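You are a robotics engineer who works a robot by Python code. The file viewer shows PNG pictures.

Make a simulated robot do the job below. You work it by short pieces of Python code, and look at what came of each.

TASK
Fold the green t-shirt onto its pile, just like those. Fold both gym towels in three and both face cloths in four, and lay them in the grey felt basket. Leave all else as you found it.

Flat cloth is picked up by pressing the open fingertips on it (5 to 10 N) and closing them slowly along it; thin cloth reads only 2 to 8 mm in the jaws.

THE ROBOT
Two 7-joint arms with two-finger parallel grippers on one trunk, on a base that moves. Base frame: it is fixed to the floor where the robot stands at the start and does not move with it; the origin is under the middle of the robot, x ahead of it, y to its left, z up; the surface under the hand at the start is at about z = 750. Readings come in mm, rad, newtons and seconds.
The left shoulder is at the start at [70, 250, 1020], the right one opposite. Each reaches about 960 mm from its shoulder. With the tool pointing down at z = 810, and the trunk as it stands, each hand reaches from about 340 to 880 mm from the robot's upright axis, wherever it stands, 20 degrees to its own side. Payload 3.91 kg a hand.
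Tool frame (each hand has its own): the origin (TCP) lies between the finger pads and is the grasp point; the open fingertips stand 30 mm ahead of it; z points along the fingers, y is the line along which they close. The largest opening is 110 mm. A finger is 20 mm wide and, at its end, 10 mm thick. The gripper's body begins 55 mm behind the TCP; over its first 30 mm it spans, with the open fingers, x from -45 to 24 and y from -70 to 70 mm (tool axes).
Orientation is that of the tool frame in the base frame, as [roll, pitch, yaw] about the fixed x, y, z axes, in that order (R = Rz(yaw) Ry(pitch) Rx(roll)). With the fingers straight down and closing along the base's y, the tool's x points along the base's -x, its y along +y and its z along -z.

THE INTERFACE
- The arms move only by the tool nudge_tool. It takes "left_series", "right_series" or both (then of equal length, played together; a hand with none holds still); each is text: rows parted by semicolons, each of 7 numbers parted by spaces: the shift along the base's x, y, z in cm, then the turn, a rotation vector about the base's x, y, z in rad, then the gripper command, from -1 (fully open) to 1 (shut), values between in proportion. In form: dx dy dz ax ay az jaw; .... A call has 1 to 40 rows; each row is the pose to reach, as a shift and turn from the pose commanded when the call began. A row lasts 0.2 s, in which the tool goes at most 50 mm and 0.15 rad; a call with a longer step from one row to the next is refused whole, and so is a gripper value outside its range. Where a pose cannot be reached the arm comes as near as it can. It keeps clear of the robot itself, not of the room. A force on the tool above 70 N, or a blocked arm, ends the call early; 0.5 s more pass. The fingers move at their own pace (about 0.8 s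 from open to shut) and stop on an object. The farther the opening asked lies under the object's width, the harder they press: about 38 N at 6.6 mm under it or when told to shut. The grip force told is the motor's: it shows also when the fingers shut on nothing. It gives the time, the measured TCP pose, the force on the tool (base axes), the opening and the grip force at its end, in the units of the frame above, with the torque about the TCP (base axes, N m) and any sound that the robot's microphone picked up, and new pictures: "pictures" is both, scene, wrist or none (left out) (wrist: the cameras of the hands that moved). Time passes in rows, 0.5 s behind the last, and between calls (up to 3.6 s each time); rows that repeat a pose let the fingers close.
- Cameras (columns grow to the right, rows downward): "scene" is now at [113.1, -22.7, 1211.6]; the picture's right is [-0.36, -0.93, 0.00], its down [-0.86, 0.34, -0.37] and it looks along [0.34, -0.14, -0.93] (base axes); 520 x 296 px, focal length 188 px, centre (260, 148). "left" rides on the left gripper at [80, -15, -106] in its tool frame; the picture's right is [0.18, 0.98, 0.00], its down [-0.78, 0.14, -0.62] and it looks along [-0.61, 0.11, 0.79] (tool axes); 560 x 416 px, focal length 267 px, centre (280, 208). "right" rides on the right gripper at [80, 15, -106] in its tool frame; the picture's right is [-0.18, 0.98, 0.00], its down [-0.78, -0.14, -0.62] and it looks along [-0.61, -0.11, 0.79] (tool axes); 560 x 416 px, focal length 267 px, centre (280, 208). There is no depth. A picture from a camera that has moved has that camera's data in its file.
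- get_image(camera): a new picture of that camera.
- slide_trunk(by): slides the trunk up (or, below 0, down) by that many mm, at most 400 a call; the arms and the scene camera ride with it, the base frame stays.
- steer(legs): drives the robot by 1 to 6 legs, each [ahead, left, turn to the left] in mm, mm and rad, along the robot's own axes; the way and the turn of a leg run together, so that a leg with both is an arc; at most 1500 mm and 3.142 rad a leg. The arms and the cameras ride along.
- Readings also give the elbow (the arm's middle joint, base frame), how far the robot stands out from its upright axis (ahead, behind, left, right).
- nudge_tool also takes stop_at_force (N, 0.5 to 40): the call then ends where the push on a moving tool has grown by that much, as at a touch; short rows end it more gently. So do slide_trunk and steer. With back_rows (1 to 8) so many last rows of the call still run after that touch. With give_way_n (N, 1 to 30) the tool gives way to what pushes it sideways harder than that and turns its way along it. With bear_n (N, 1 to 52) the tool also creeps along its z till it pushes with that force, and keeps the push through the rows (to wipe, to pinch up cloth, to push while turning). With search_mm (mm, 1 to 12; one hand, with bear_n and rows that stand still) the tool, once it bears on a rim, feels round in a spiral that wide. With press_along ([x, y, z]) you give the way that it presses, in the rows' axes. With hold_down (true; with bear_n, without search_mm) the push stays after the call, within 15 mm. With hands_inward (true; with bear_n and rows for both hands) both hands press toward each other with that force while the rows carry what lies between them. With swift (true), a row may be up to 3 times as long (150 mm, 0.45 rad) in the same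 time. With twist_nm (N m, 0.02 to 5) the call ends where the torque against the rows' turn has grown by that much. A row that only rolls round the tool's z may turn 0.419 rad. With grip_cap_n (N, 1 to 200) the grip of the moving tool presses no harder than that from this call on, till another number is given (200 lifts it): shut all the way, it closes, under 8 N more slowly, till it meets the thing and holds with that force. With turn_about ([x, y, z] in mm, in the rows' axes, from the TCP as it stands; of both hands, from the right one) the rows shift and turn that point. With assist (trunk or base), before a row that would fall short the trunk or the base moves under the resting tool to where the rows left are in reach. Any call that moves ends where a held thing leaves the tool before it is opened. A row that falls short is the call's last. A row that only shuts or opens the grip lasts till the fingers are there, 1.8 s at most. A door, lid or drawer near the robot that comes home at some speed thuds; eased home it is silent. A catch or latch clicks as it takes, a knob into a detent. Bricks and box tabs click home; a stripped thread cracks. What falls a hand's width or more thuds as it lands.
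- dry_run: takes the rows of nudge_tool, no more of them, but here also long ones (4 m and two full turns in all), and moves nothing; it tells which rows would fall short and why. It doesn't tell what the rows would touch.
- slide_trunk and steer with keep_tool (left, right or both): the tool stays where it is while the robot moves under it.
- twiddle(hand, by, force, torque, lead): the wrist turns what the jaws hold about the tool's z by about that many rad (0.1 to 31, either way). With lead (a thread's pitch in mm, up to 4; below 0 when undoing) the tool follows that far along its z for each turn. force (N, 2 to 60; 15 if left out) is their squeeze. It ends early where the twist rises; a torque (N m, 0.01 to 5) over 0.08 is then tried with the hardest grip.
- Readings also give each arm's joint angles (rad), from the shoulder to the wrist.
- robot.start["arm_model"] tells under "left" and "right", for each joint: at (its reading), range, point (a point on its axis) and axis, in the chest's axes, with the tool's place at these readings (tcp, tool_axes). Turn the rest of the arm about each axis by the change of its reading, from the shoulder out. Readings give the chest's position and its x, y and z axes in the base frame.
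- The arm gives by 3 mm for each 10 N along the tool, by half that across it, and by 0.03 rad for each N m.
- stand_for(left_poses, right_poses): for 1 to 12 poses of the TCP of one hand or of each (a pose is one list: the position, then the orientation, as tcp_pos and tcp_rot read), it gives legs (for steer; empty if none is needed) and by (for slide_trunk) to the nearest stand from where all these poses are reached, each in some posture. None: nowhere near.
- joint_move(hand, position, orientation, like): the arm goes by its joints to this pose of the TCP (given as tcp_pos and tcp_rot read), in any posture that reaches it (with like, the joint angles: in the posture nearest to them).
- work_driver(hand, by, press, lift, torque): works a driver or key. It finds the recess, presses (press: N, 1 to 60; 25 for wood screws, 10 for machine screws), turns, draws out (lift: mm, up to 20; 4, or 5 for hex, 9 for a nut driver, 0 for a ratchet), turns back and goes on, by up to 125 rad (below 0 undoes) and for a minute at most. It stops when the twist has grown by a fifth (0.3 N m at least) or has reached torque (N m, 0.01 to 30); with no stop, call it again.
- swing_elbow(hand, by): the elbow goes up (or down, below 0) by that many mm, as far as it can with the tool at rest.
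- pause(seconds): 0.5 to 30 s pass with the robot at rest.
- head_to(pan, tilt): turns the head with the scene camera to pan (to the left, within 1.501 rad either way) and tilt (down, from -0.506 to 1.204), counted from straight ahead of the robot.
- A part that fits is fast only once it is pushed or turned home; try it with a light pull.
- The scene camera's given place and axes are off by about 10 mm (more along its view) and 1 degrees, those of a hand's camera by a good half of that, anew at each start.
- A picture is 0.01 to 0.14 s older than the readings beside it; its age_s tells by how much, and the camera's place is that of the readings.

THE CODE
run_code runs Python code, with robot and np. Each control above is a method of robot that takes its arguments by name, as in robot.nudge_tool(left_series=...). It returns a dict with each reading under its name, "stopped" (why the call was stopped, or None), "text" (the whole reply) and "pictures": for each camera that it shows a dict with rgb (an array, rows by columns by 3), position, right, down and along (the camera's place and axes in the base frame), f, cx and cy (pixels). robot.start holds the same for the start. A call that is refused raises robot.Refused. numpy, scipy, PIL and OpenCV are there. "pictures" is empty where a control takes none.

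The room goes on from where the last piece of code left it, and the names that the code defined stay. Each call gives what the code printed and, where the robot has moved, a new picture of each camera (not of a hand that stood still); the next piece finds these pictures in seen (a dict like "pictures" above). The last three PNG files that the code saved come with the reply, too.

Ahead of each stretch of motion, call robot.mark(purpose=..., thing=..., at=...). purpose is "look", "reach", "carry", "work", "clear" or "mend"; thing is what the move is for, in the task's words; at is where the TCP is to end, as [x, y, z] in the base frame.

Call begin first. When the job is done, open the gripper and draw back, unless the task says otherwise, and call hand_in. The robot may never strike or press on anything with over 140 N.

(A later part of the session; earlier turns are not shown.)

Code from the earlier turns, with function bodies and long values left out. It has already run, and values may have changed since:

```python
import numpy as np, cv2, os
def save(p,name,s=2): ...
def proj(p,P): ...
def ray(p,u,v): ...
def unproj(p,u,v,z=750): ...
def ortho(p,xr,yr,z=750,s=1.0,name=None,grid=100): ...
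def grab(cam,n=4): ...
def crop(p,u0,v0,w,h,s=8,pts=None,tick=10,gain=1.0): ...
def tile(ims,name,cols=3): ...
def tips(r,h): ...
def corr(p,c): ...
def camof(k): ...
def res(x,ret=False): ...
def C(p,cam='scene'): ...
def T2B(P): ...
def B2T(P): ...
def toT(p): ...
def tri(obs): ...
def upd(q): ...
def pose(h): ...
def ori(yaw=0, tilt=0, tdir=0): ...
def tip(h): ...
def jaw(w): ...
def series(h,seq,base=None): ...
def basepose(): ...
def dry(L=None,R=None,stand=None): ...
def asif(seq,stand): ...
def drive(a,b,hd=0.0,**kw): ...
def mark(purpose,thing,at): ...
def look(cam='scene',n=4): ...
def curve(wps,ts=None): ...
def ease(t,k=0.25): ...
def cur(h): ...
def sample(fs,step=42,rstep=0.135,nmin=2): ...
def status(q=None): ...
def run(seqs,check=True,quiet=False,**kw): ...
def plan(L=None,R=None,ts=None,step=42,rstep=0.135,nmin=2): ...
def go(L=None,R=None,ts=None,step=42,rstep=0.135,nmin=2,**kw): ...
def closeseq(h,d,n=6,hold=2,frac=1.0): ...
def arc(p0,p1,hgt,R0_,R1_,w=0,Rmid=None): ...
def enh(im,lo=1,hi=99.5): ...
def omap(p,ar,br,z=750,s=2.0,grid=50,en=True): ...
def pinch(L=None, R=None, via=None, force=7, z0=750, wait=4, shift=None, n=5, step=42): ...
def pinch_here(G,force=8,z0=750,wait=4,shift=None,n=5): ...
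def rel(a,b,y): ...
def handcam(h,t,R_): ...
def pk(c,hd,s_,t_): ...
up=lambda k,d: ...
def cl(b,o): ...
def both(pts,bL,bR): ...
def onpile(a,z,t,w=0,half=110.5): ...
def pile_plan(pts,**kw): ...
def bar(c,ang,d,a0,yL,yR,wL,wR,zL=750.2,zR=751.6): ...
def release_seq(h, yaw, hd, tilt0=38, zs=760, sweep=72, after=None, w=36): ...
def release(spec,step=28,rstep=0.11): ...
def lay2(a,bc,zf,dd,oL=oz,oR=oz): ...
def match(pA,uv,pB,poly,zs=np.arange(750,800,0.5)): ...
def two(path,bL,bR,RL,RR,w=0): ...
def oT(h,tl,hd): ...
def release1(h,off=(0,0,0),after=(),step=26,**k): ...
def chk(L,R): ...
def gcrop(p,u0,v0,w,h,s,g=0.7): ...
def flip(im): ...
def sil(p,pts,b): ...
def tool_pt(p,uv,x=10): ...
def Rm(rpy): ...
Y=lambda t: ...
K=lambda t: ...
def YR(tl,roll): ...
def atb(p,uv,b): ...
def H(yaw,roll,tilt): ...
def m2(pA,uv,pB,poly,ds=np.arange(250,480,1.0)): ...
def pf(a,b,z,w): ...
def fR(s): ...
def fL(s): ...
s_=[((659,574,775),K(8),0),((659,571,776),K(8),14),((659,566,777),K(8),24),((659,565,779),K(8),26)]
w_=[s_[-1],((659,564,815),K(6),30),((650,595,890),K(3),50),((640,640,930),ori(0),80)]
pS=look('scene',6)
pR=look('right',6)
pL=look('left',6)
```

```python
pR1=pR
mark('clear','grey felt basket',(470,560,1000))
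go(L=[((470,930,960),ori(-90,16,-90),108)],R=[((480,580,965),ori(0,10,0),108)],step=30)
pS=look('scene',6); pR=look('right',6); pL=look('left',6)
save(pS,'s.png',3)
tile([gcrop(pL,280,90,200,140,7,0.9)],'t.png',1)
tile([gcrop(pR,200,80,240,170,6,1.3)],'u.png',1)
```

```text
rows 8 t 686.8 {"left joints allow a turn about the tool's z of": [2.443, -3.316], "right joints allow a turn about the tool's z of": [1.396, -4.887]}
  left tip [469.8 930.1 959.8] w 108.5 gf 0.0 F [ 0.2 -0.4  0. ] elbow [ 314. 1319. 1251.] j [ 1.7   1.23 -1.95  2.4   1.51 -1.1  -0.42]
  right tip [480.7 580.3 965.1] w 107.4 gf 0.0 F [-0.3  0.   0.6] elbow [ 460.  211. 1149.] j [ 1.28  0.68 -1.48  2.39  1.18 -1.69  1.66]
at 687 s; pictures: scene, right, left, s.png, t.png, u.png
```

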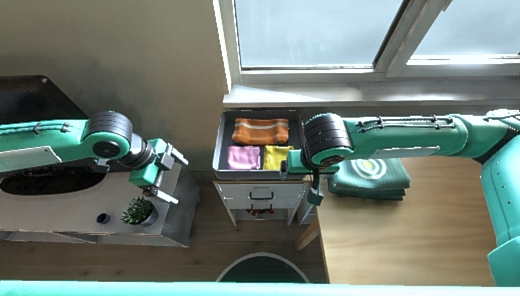

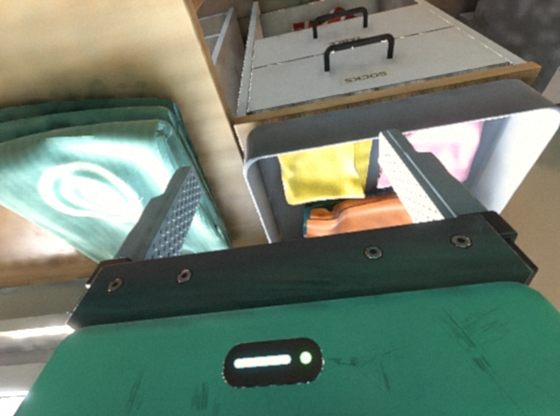

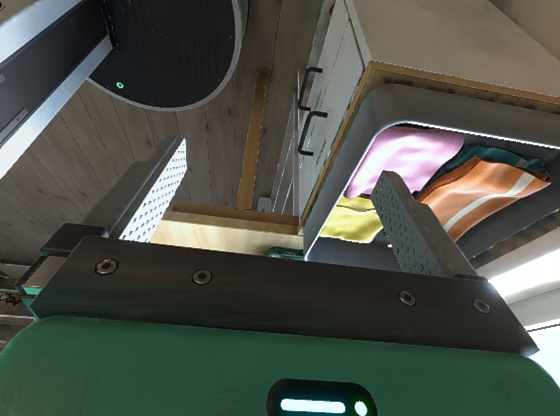

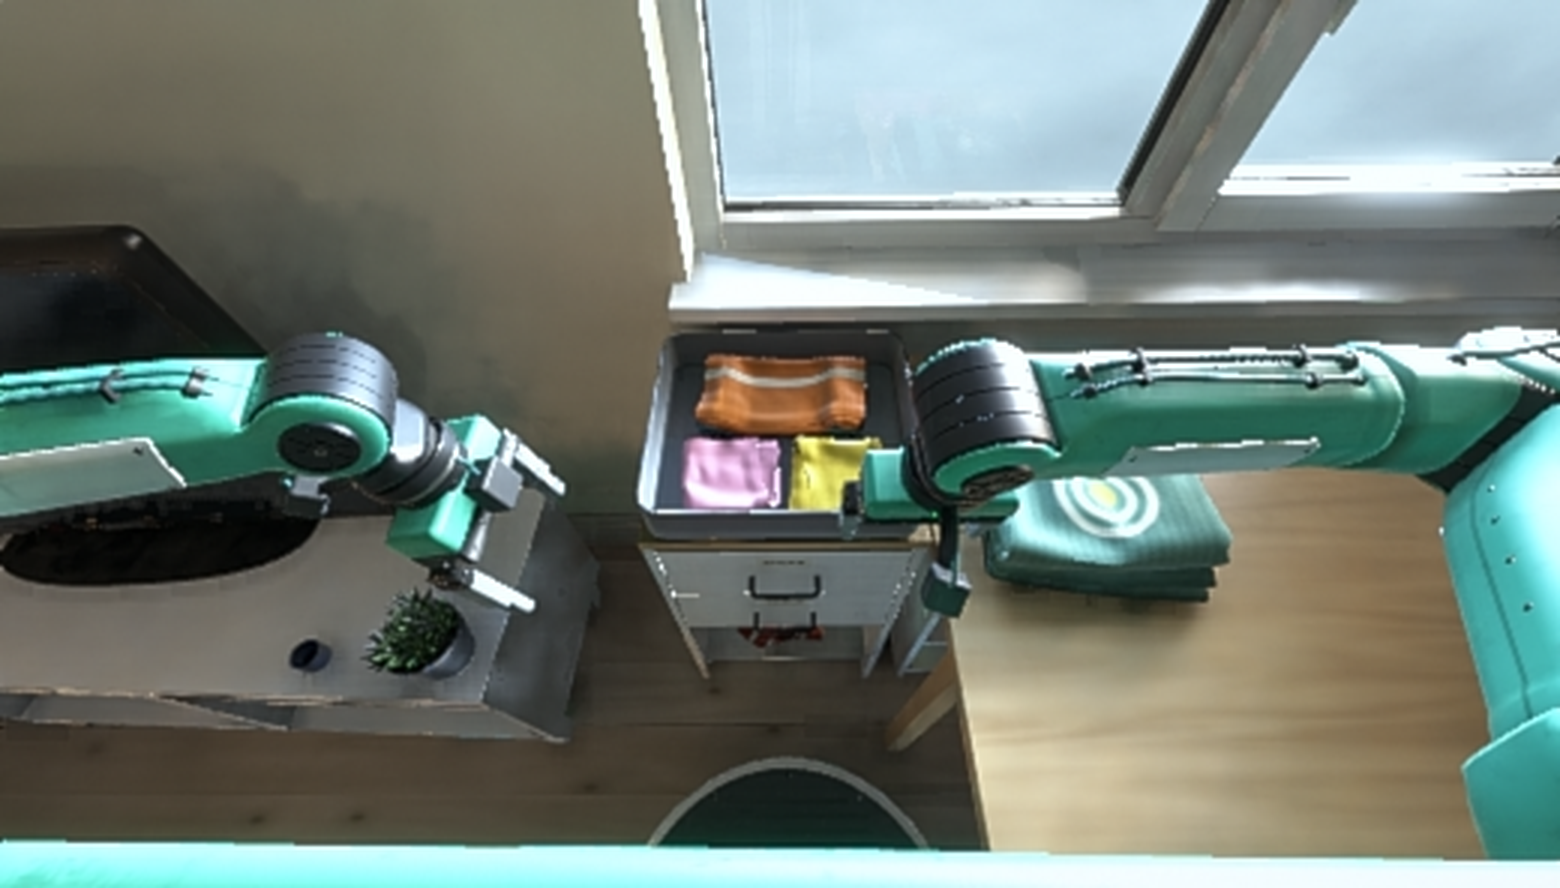

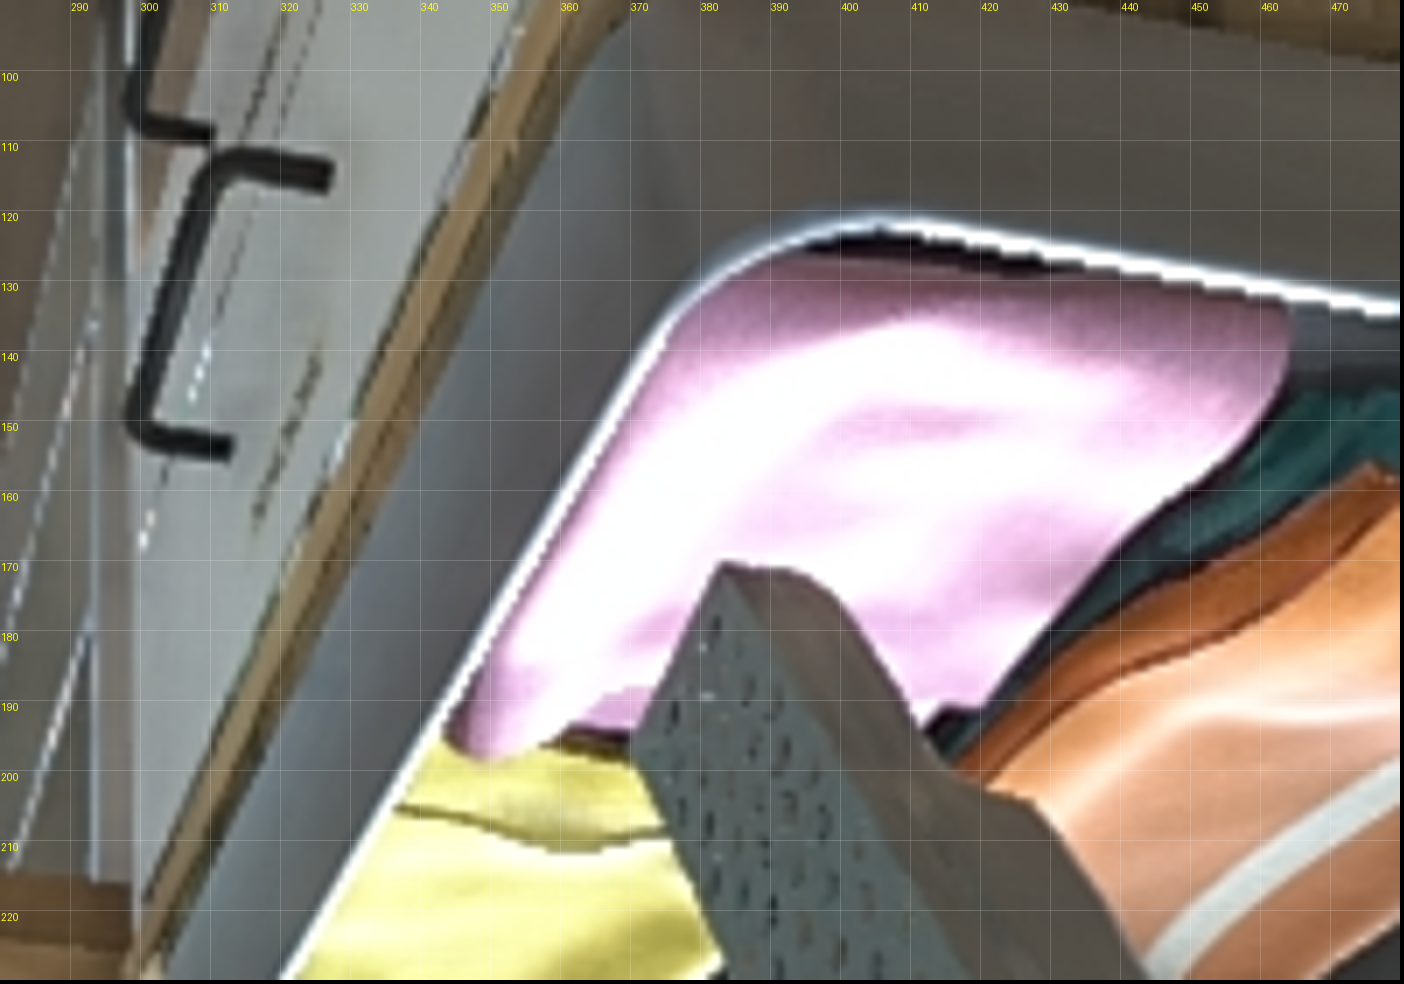

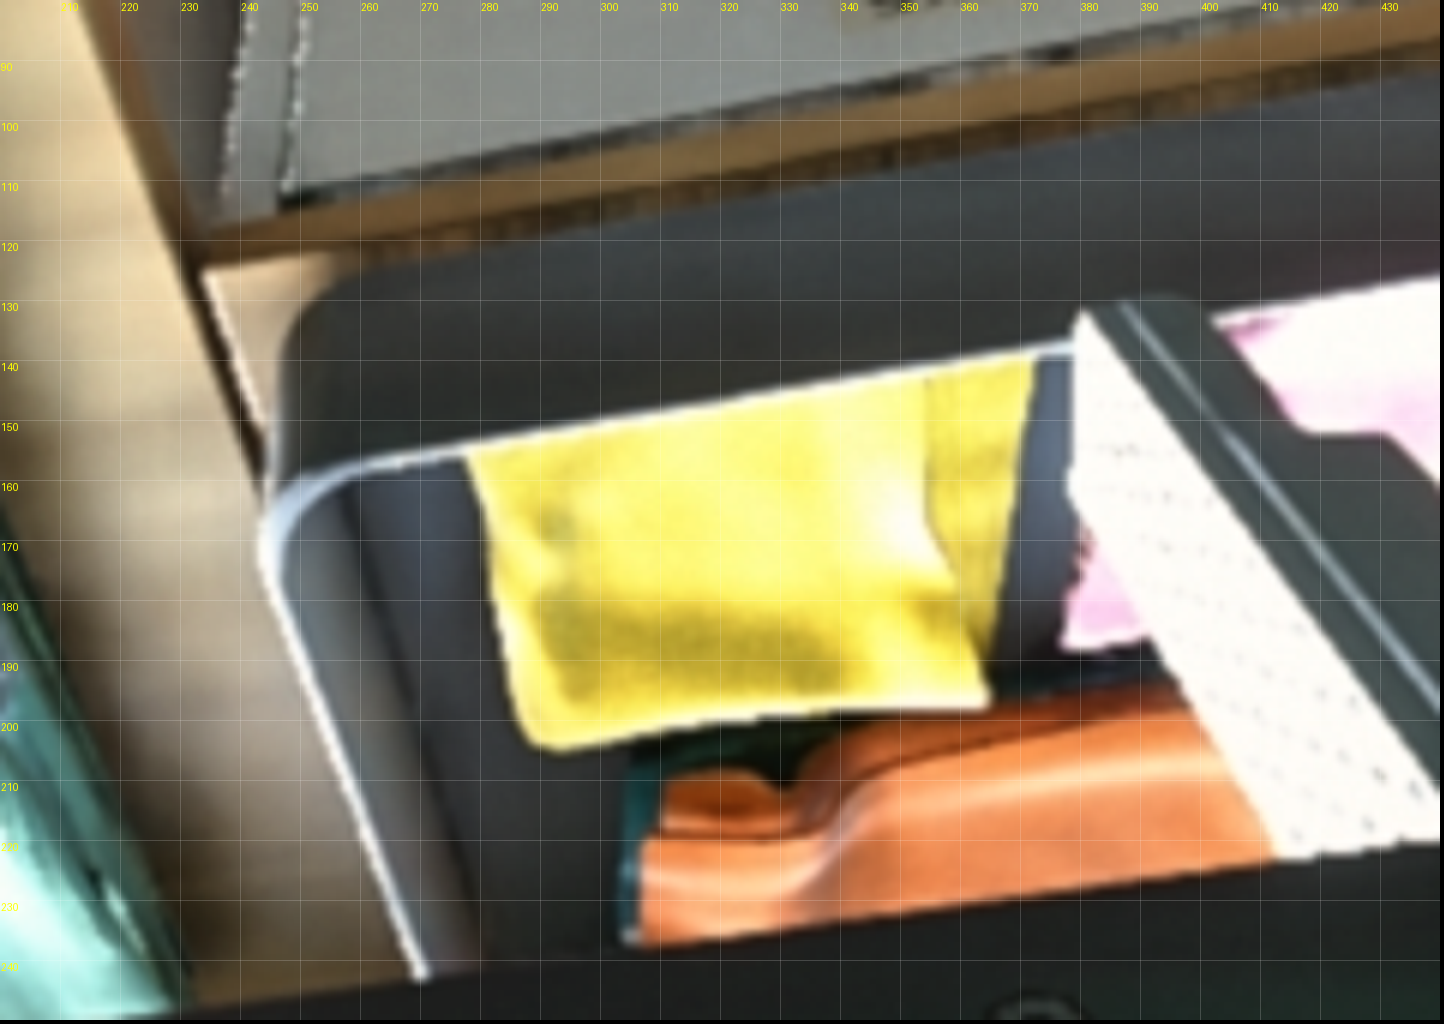

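```python
e4L=[(336,205),(346,207),(355,210.5),(362,211.5),(370,209.5),(376,209)]
for uv in [(303,33),(306,60),(309,85),(311,102),(316,115),(323,130)]: print('L4',uv,match(pR1,uv,pL,e4L,np.arange(750,830,.5)))
e3L=[(341,196),(356,197),(371,199)]
for uv in [(332,45),(333,70),(333,100),(333,125)]: print('L3',uv,match(pR1,uv,pL,e3L,np.arange(750,830,.5)))
print('L4 far corner',tri([(pR1,(332,157)),(pR,(364.5,197))]))
print('spine far',tri([(pR1,(232,170)),(pR,(290,204))]))
print('L4 kink',tri([(pR1,(311,104)),(pR,(354.5,167))]))
print('pink L3 far corner',tri([(pR1,(352,151)),(pR,(377,188))]))
```

```text
L4 (303, 33) (np.float64(7.3), array([594., 663., 770.]))
L4 (306, 60) (np.float64(0.1), array([617., 663., 770.]))
L4 (309, 85) (np.float64(0.2), array([639., 663., 774.]))
L4 (311, 102) (np.float64(0.1), array([656., 663., 776.]))
L4 (316, 115) (np.float64(0.0), array([672., 667., 772.]))
L4 (323, 130) (np.float64(4.8), array([689., 672., 776.]))
L3 (332, 45) (np.float64(0.1), array([609., 689., 768.]))
L3 (333, 70) (np.float64(0.1), array([632., 689., 766.]))
L3 (333, 100) (np.float64(0.1), array([662., 687., 764.]))
L3 (333, 125) (np.float64(12.4), array([690., 685., 765.]))
L4 far corner (array([720.655, 679.84 , 782.673]), [[0.6, -0.3], [-0.5, 0.2]])
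spine far (array([720.318, 555.585, 774.458]), [[0.3, -0.3], [-0.2, 0.2]])
L4 kink (array([657.365, 663.165, 776.853]), [[0.8, -0.5], [-0.6, 0.3]])
pink L3 far corner (array([731.532, 707.999, 755.999]), [[0.6, -0.3], [-0.5, 0.2]])
at 687 s; pictures: none, as the robot has not moved
```

Request:
hand_in()

```text
Handed in.
```

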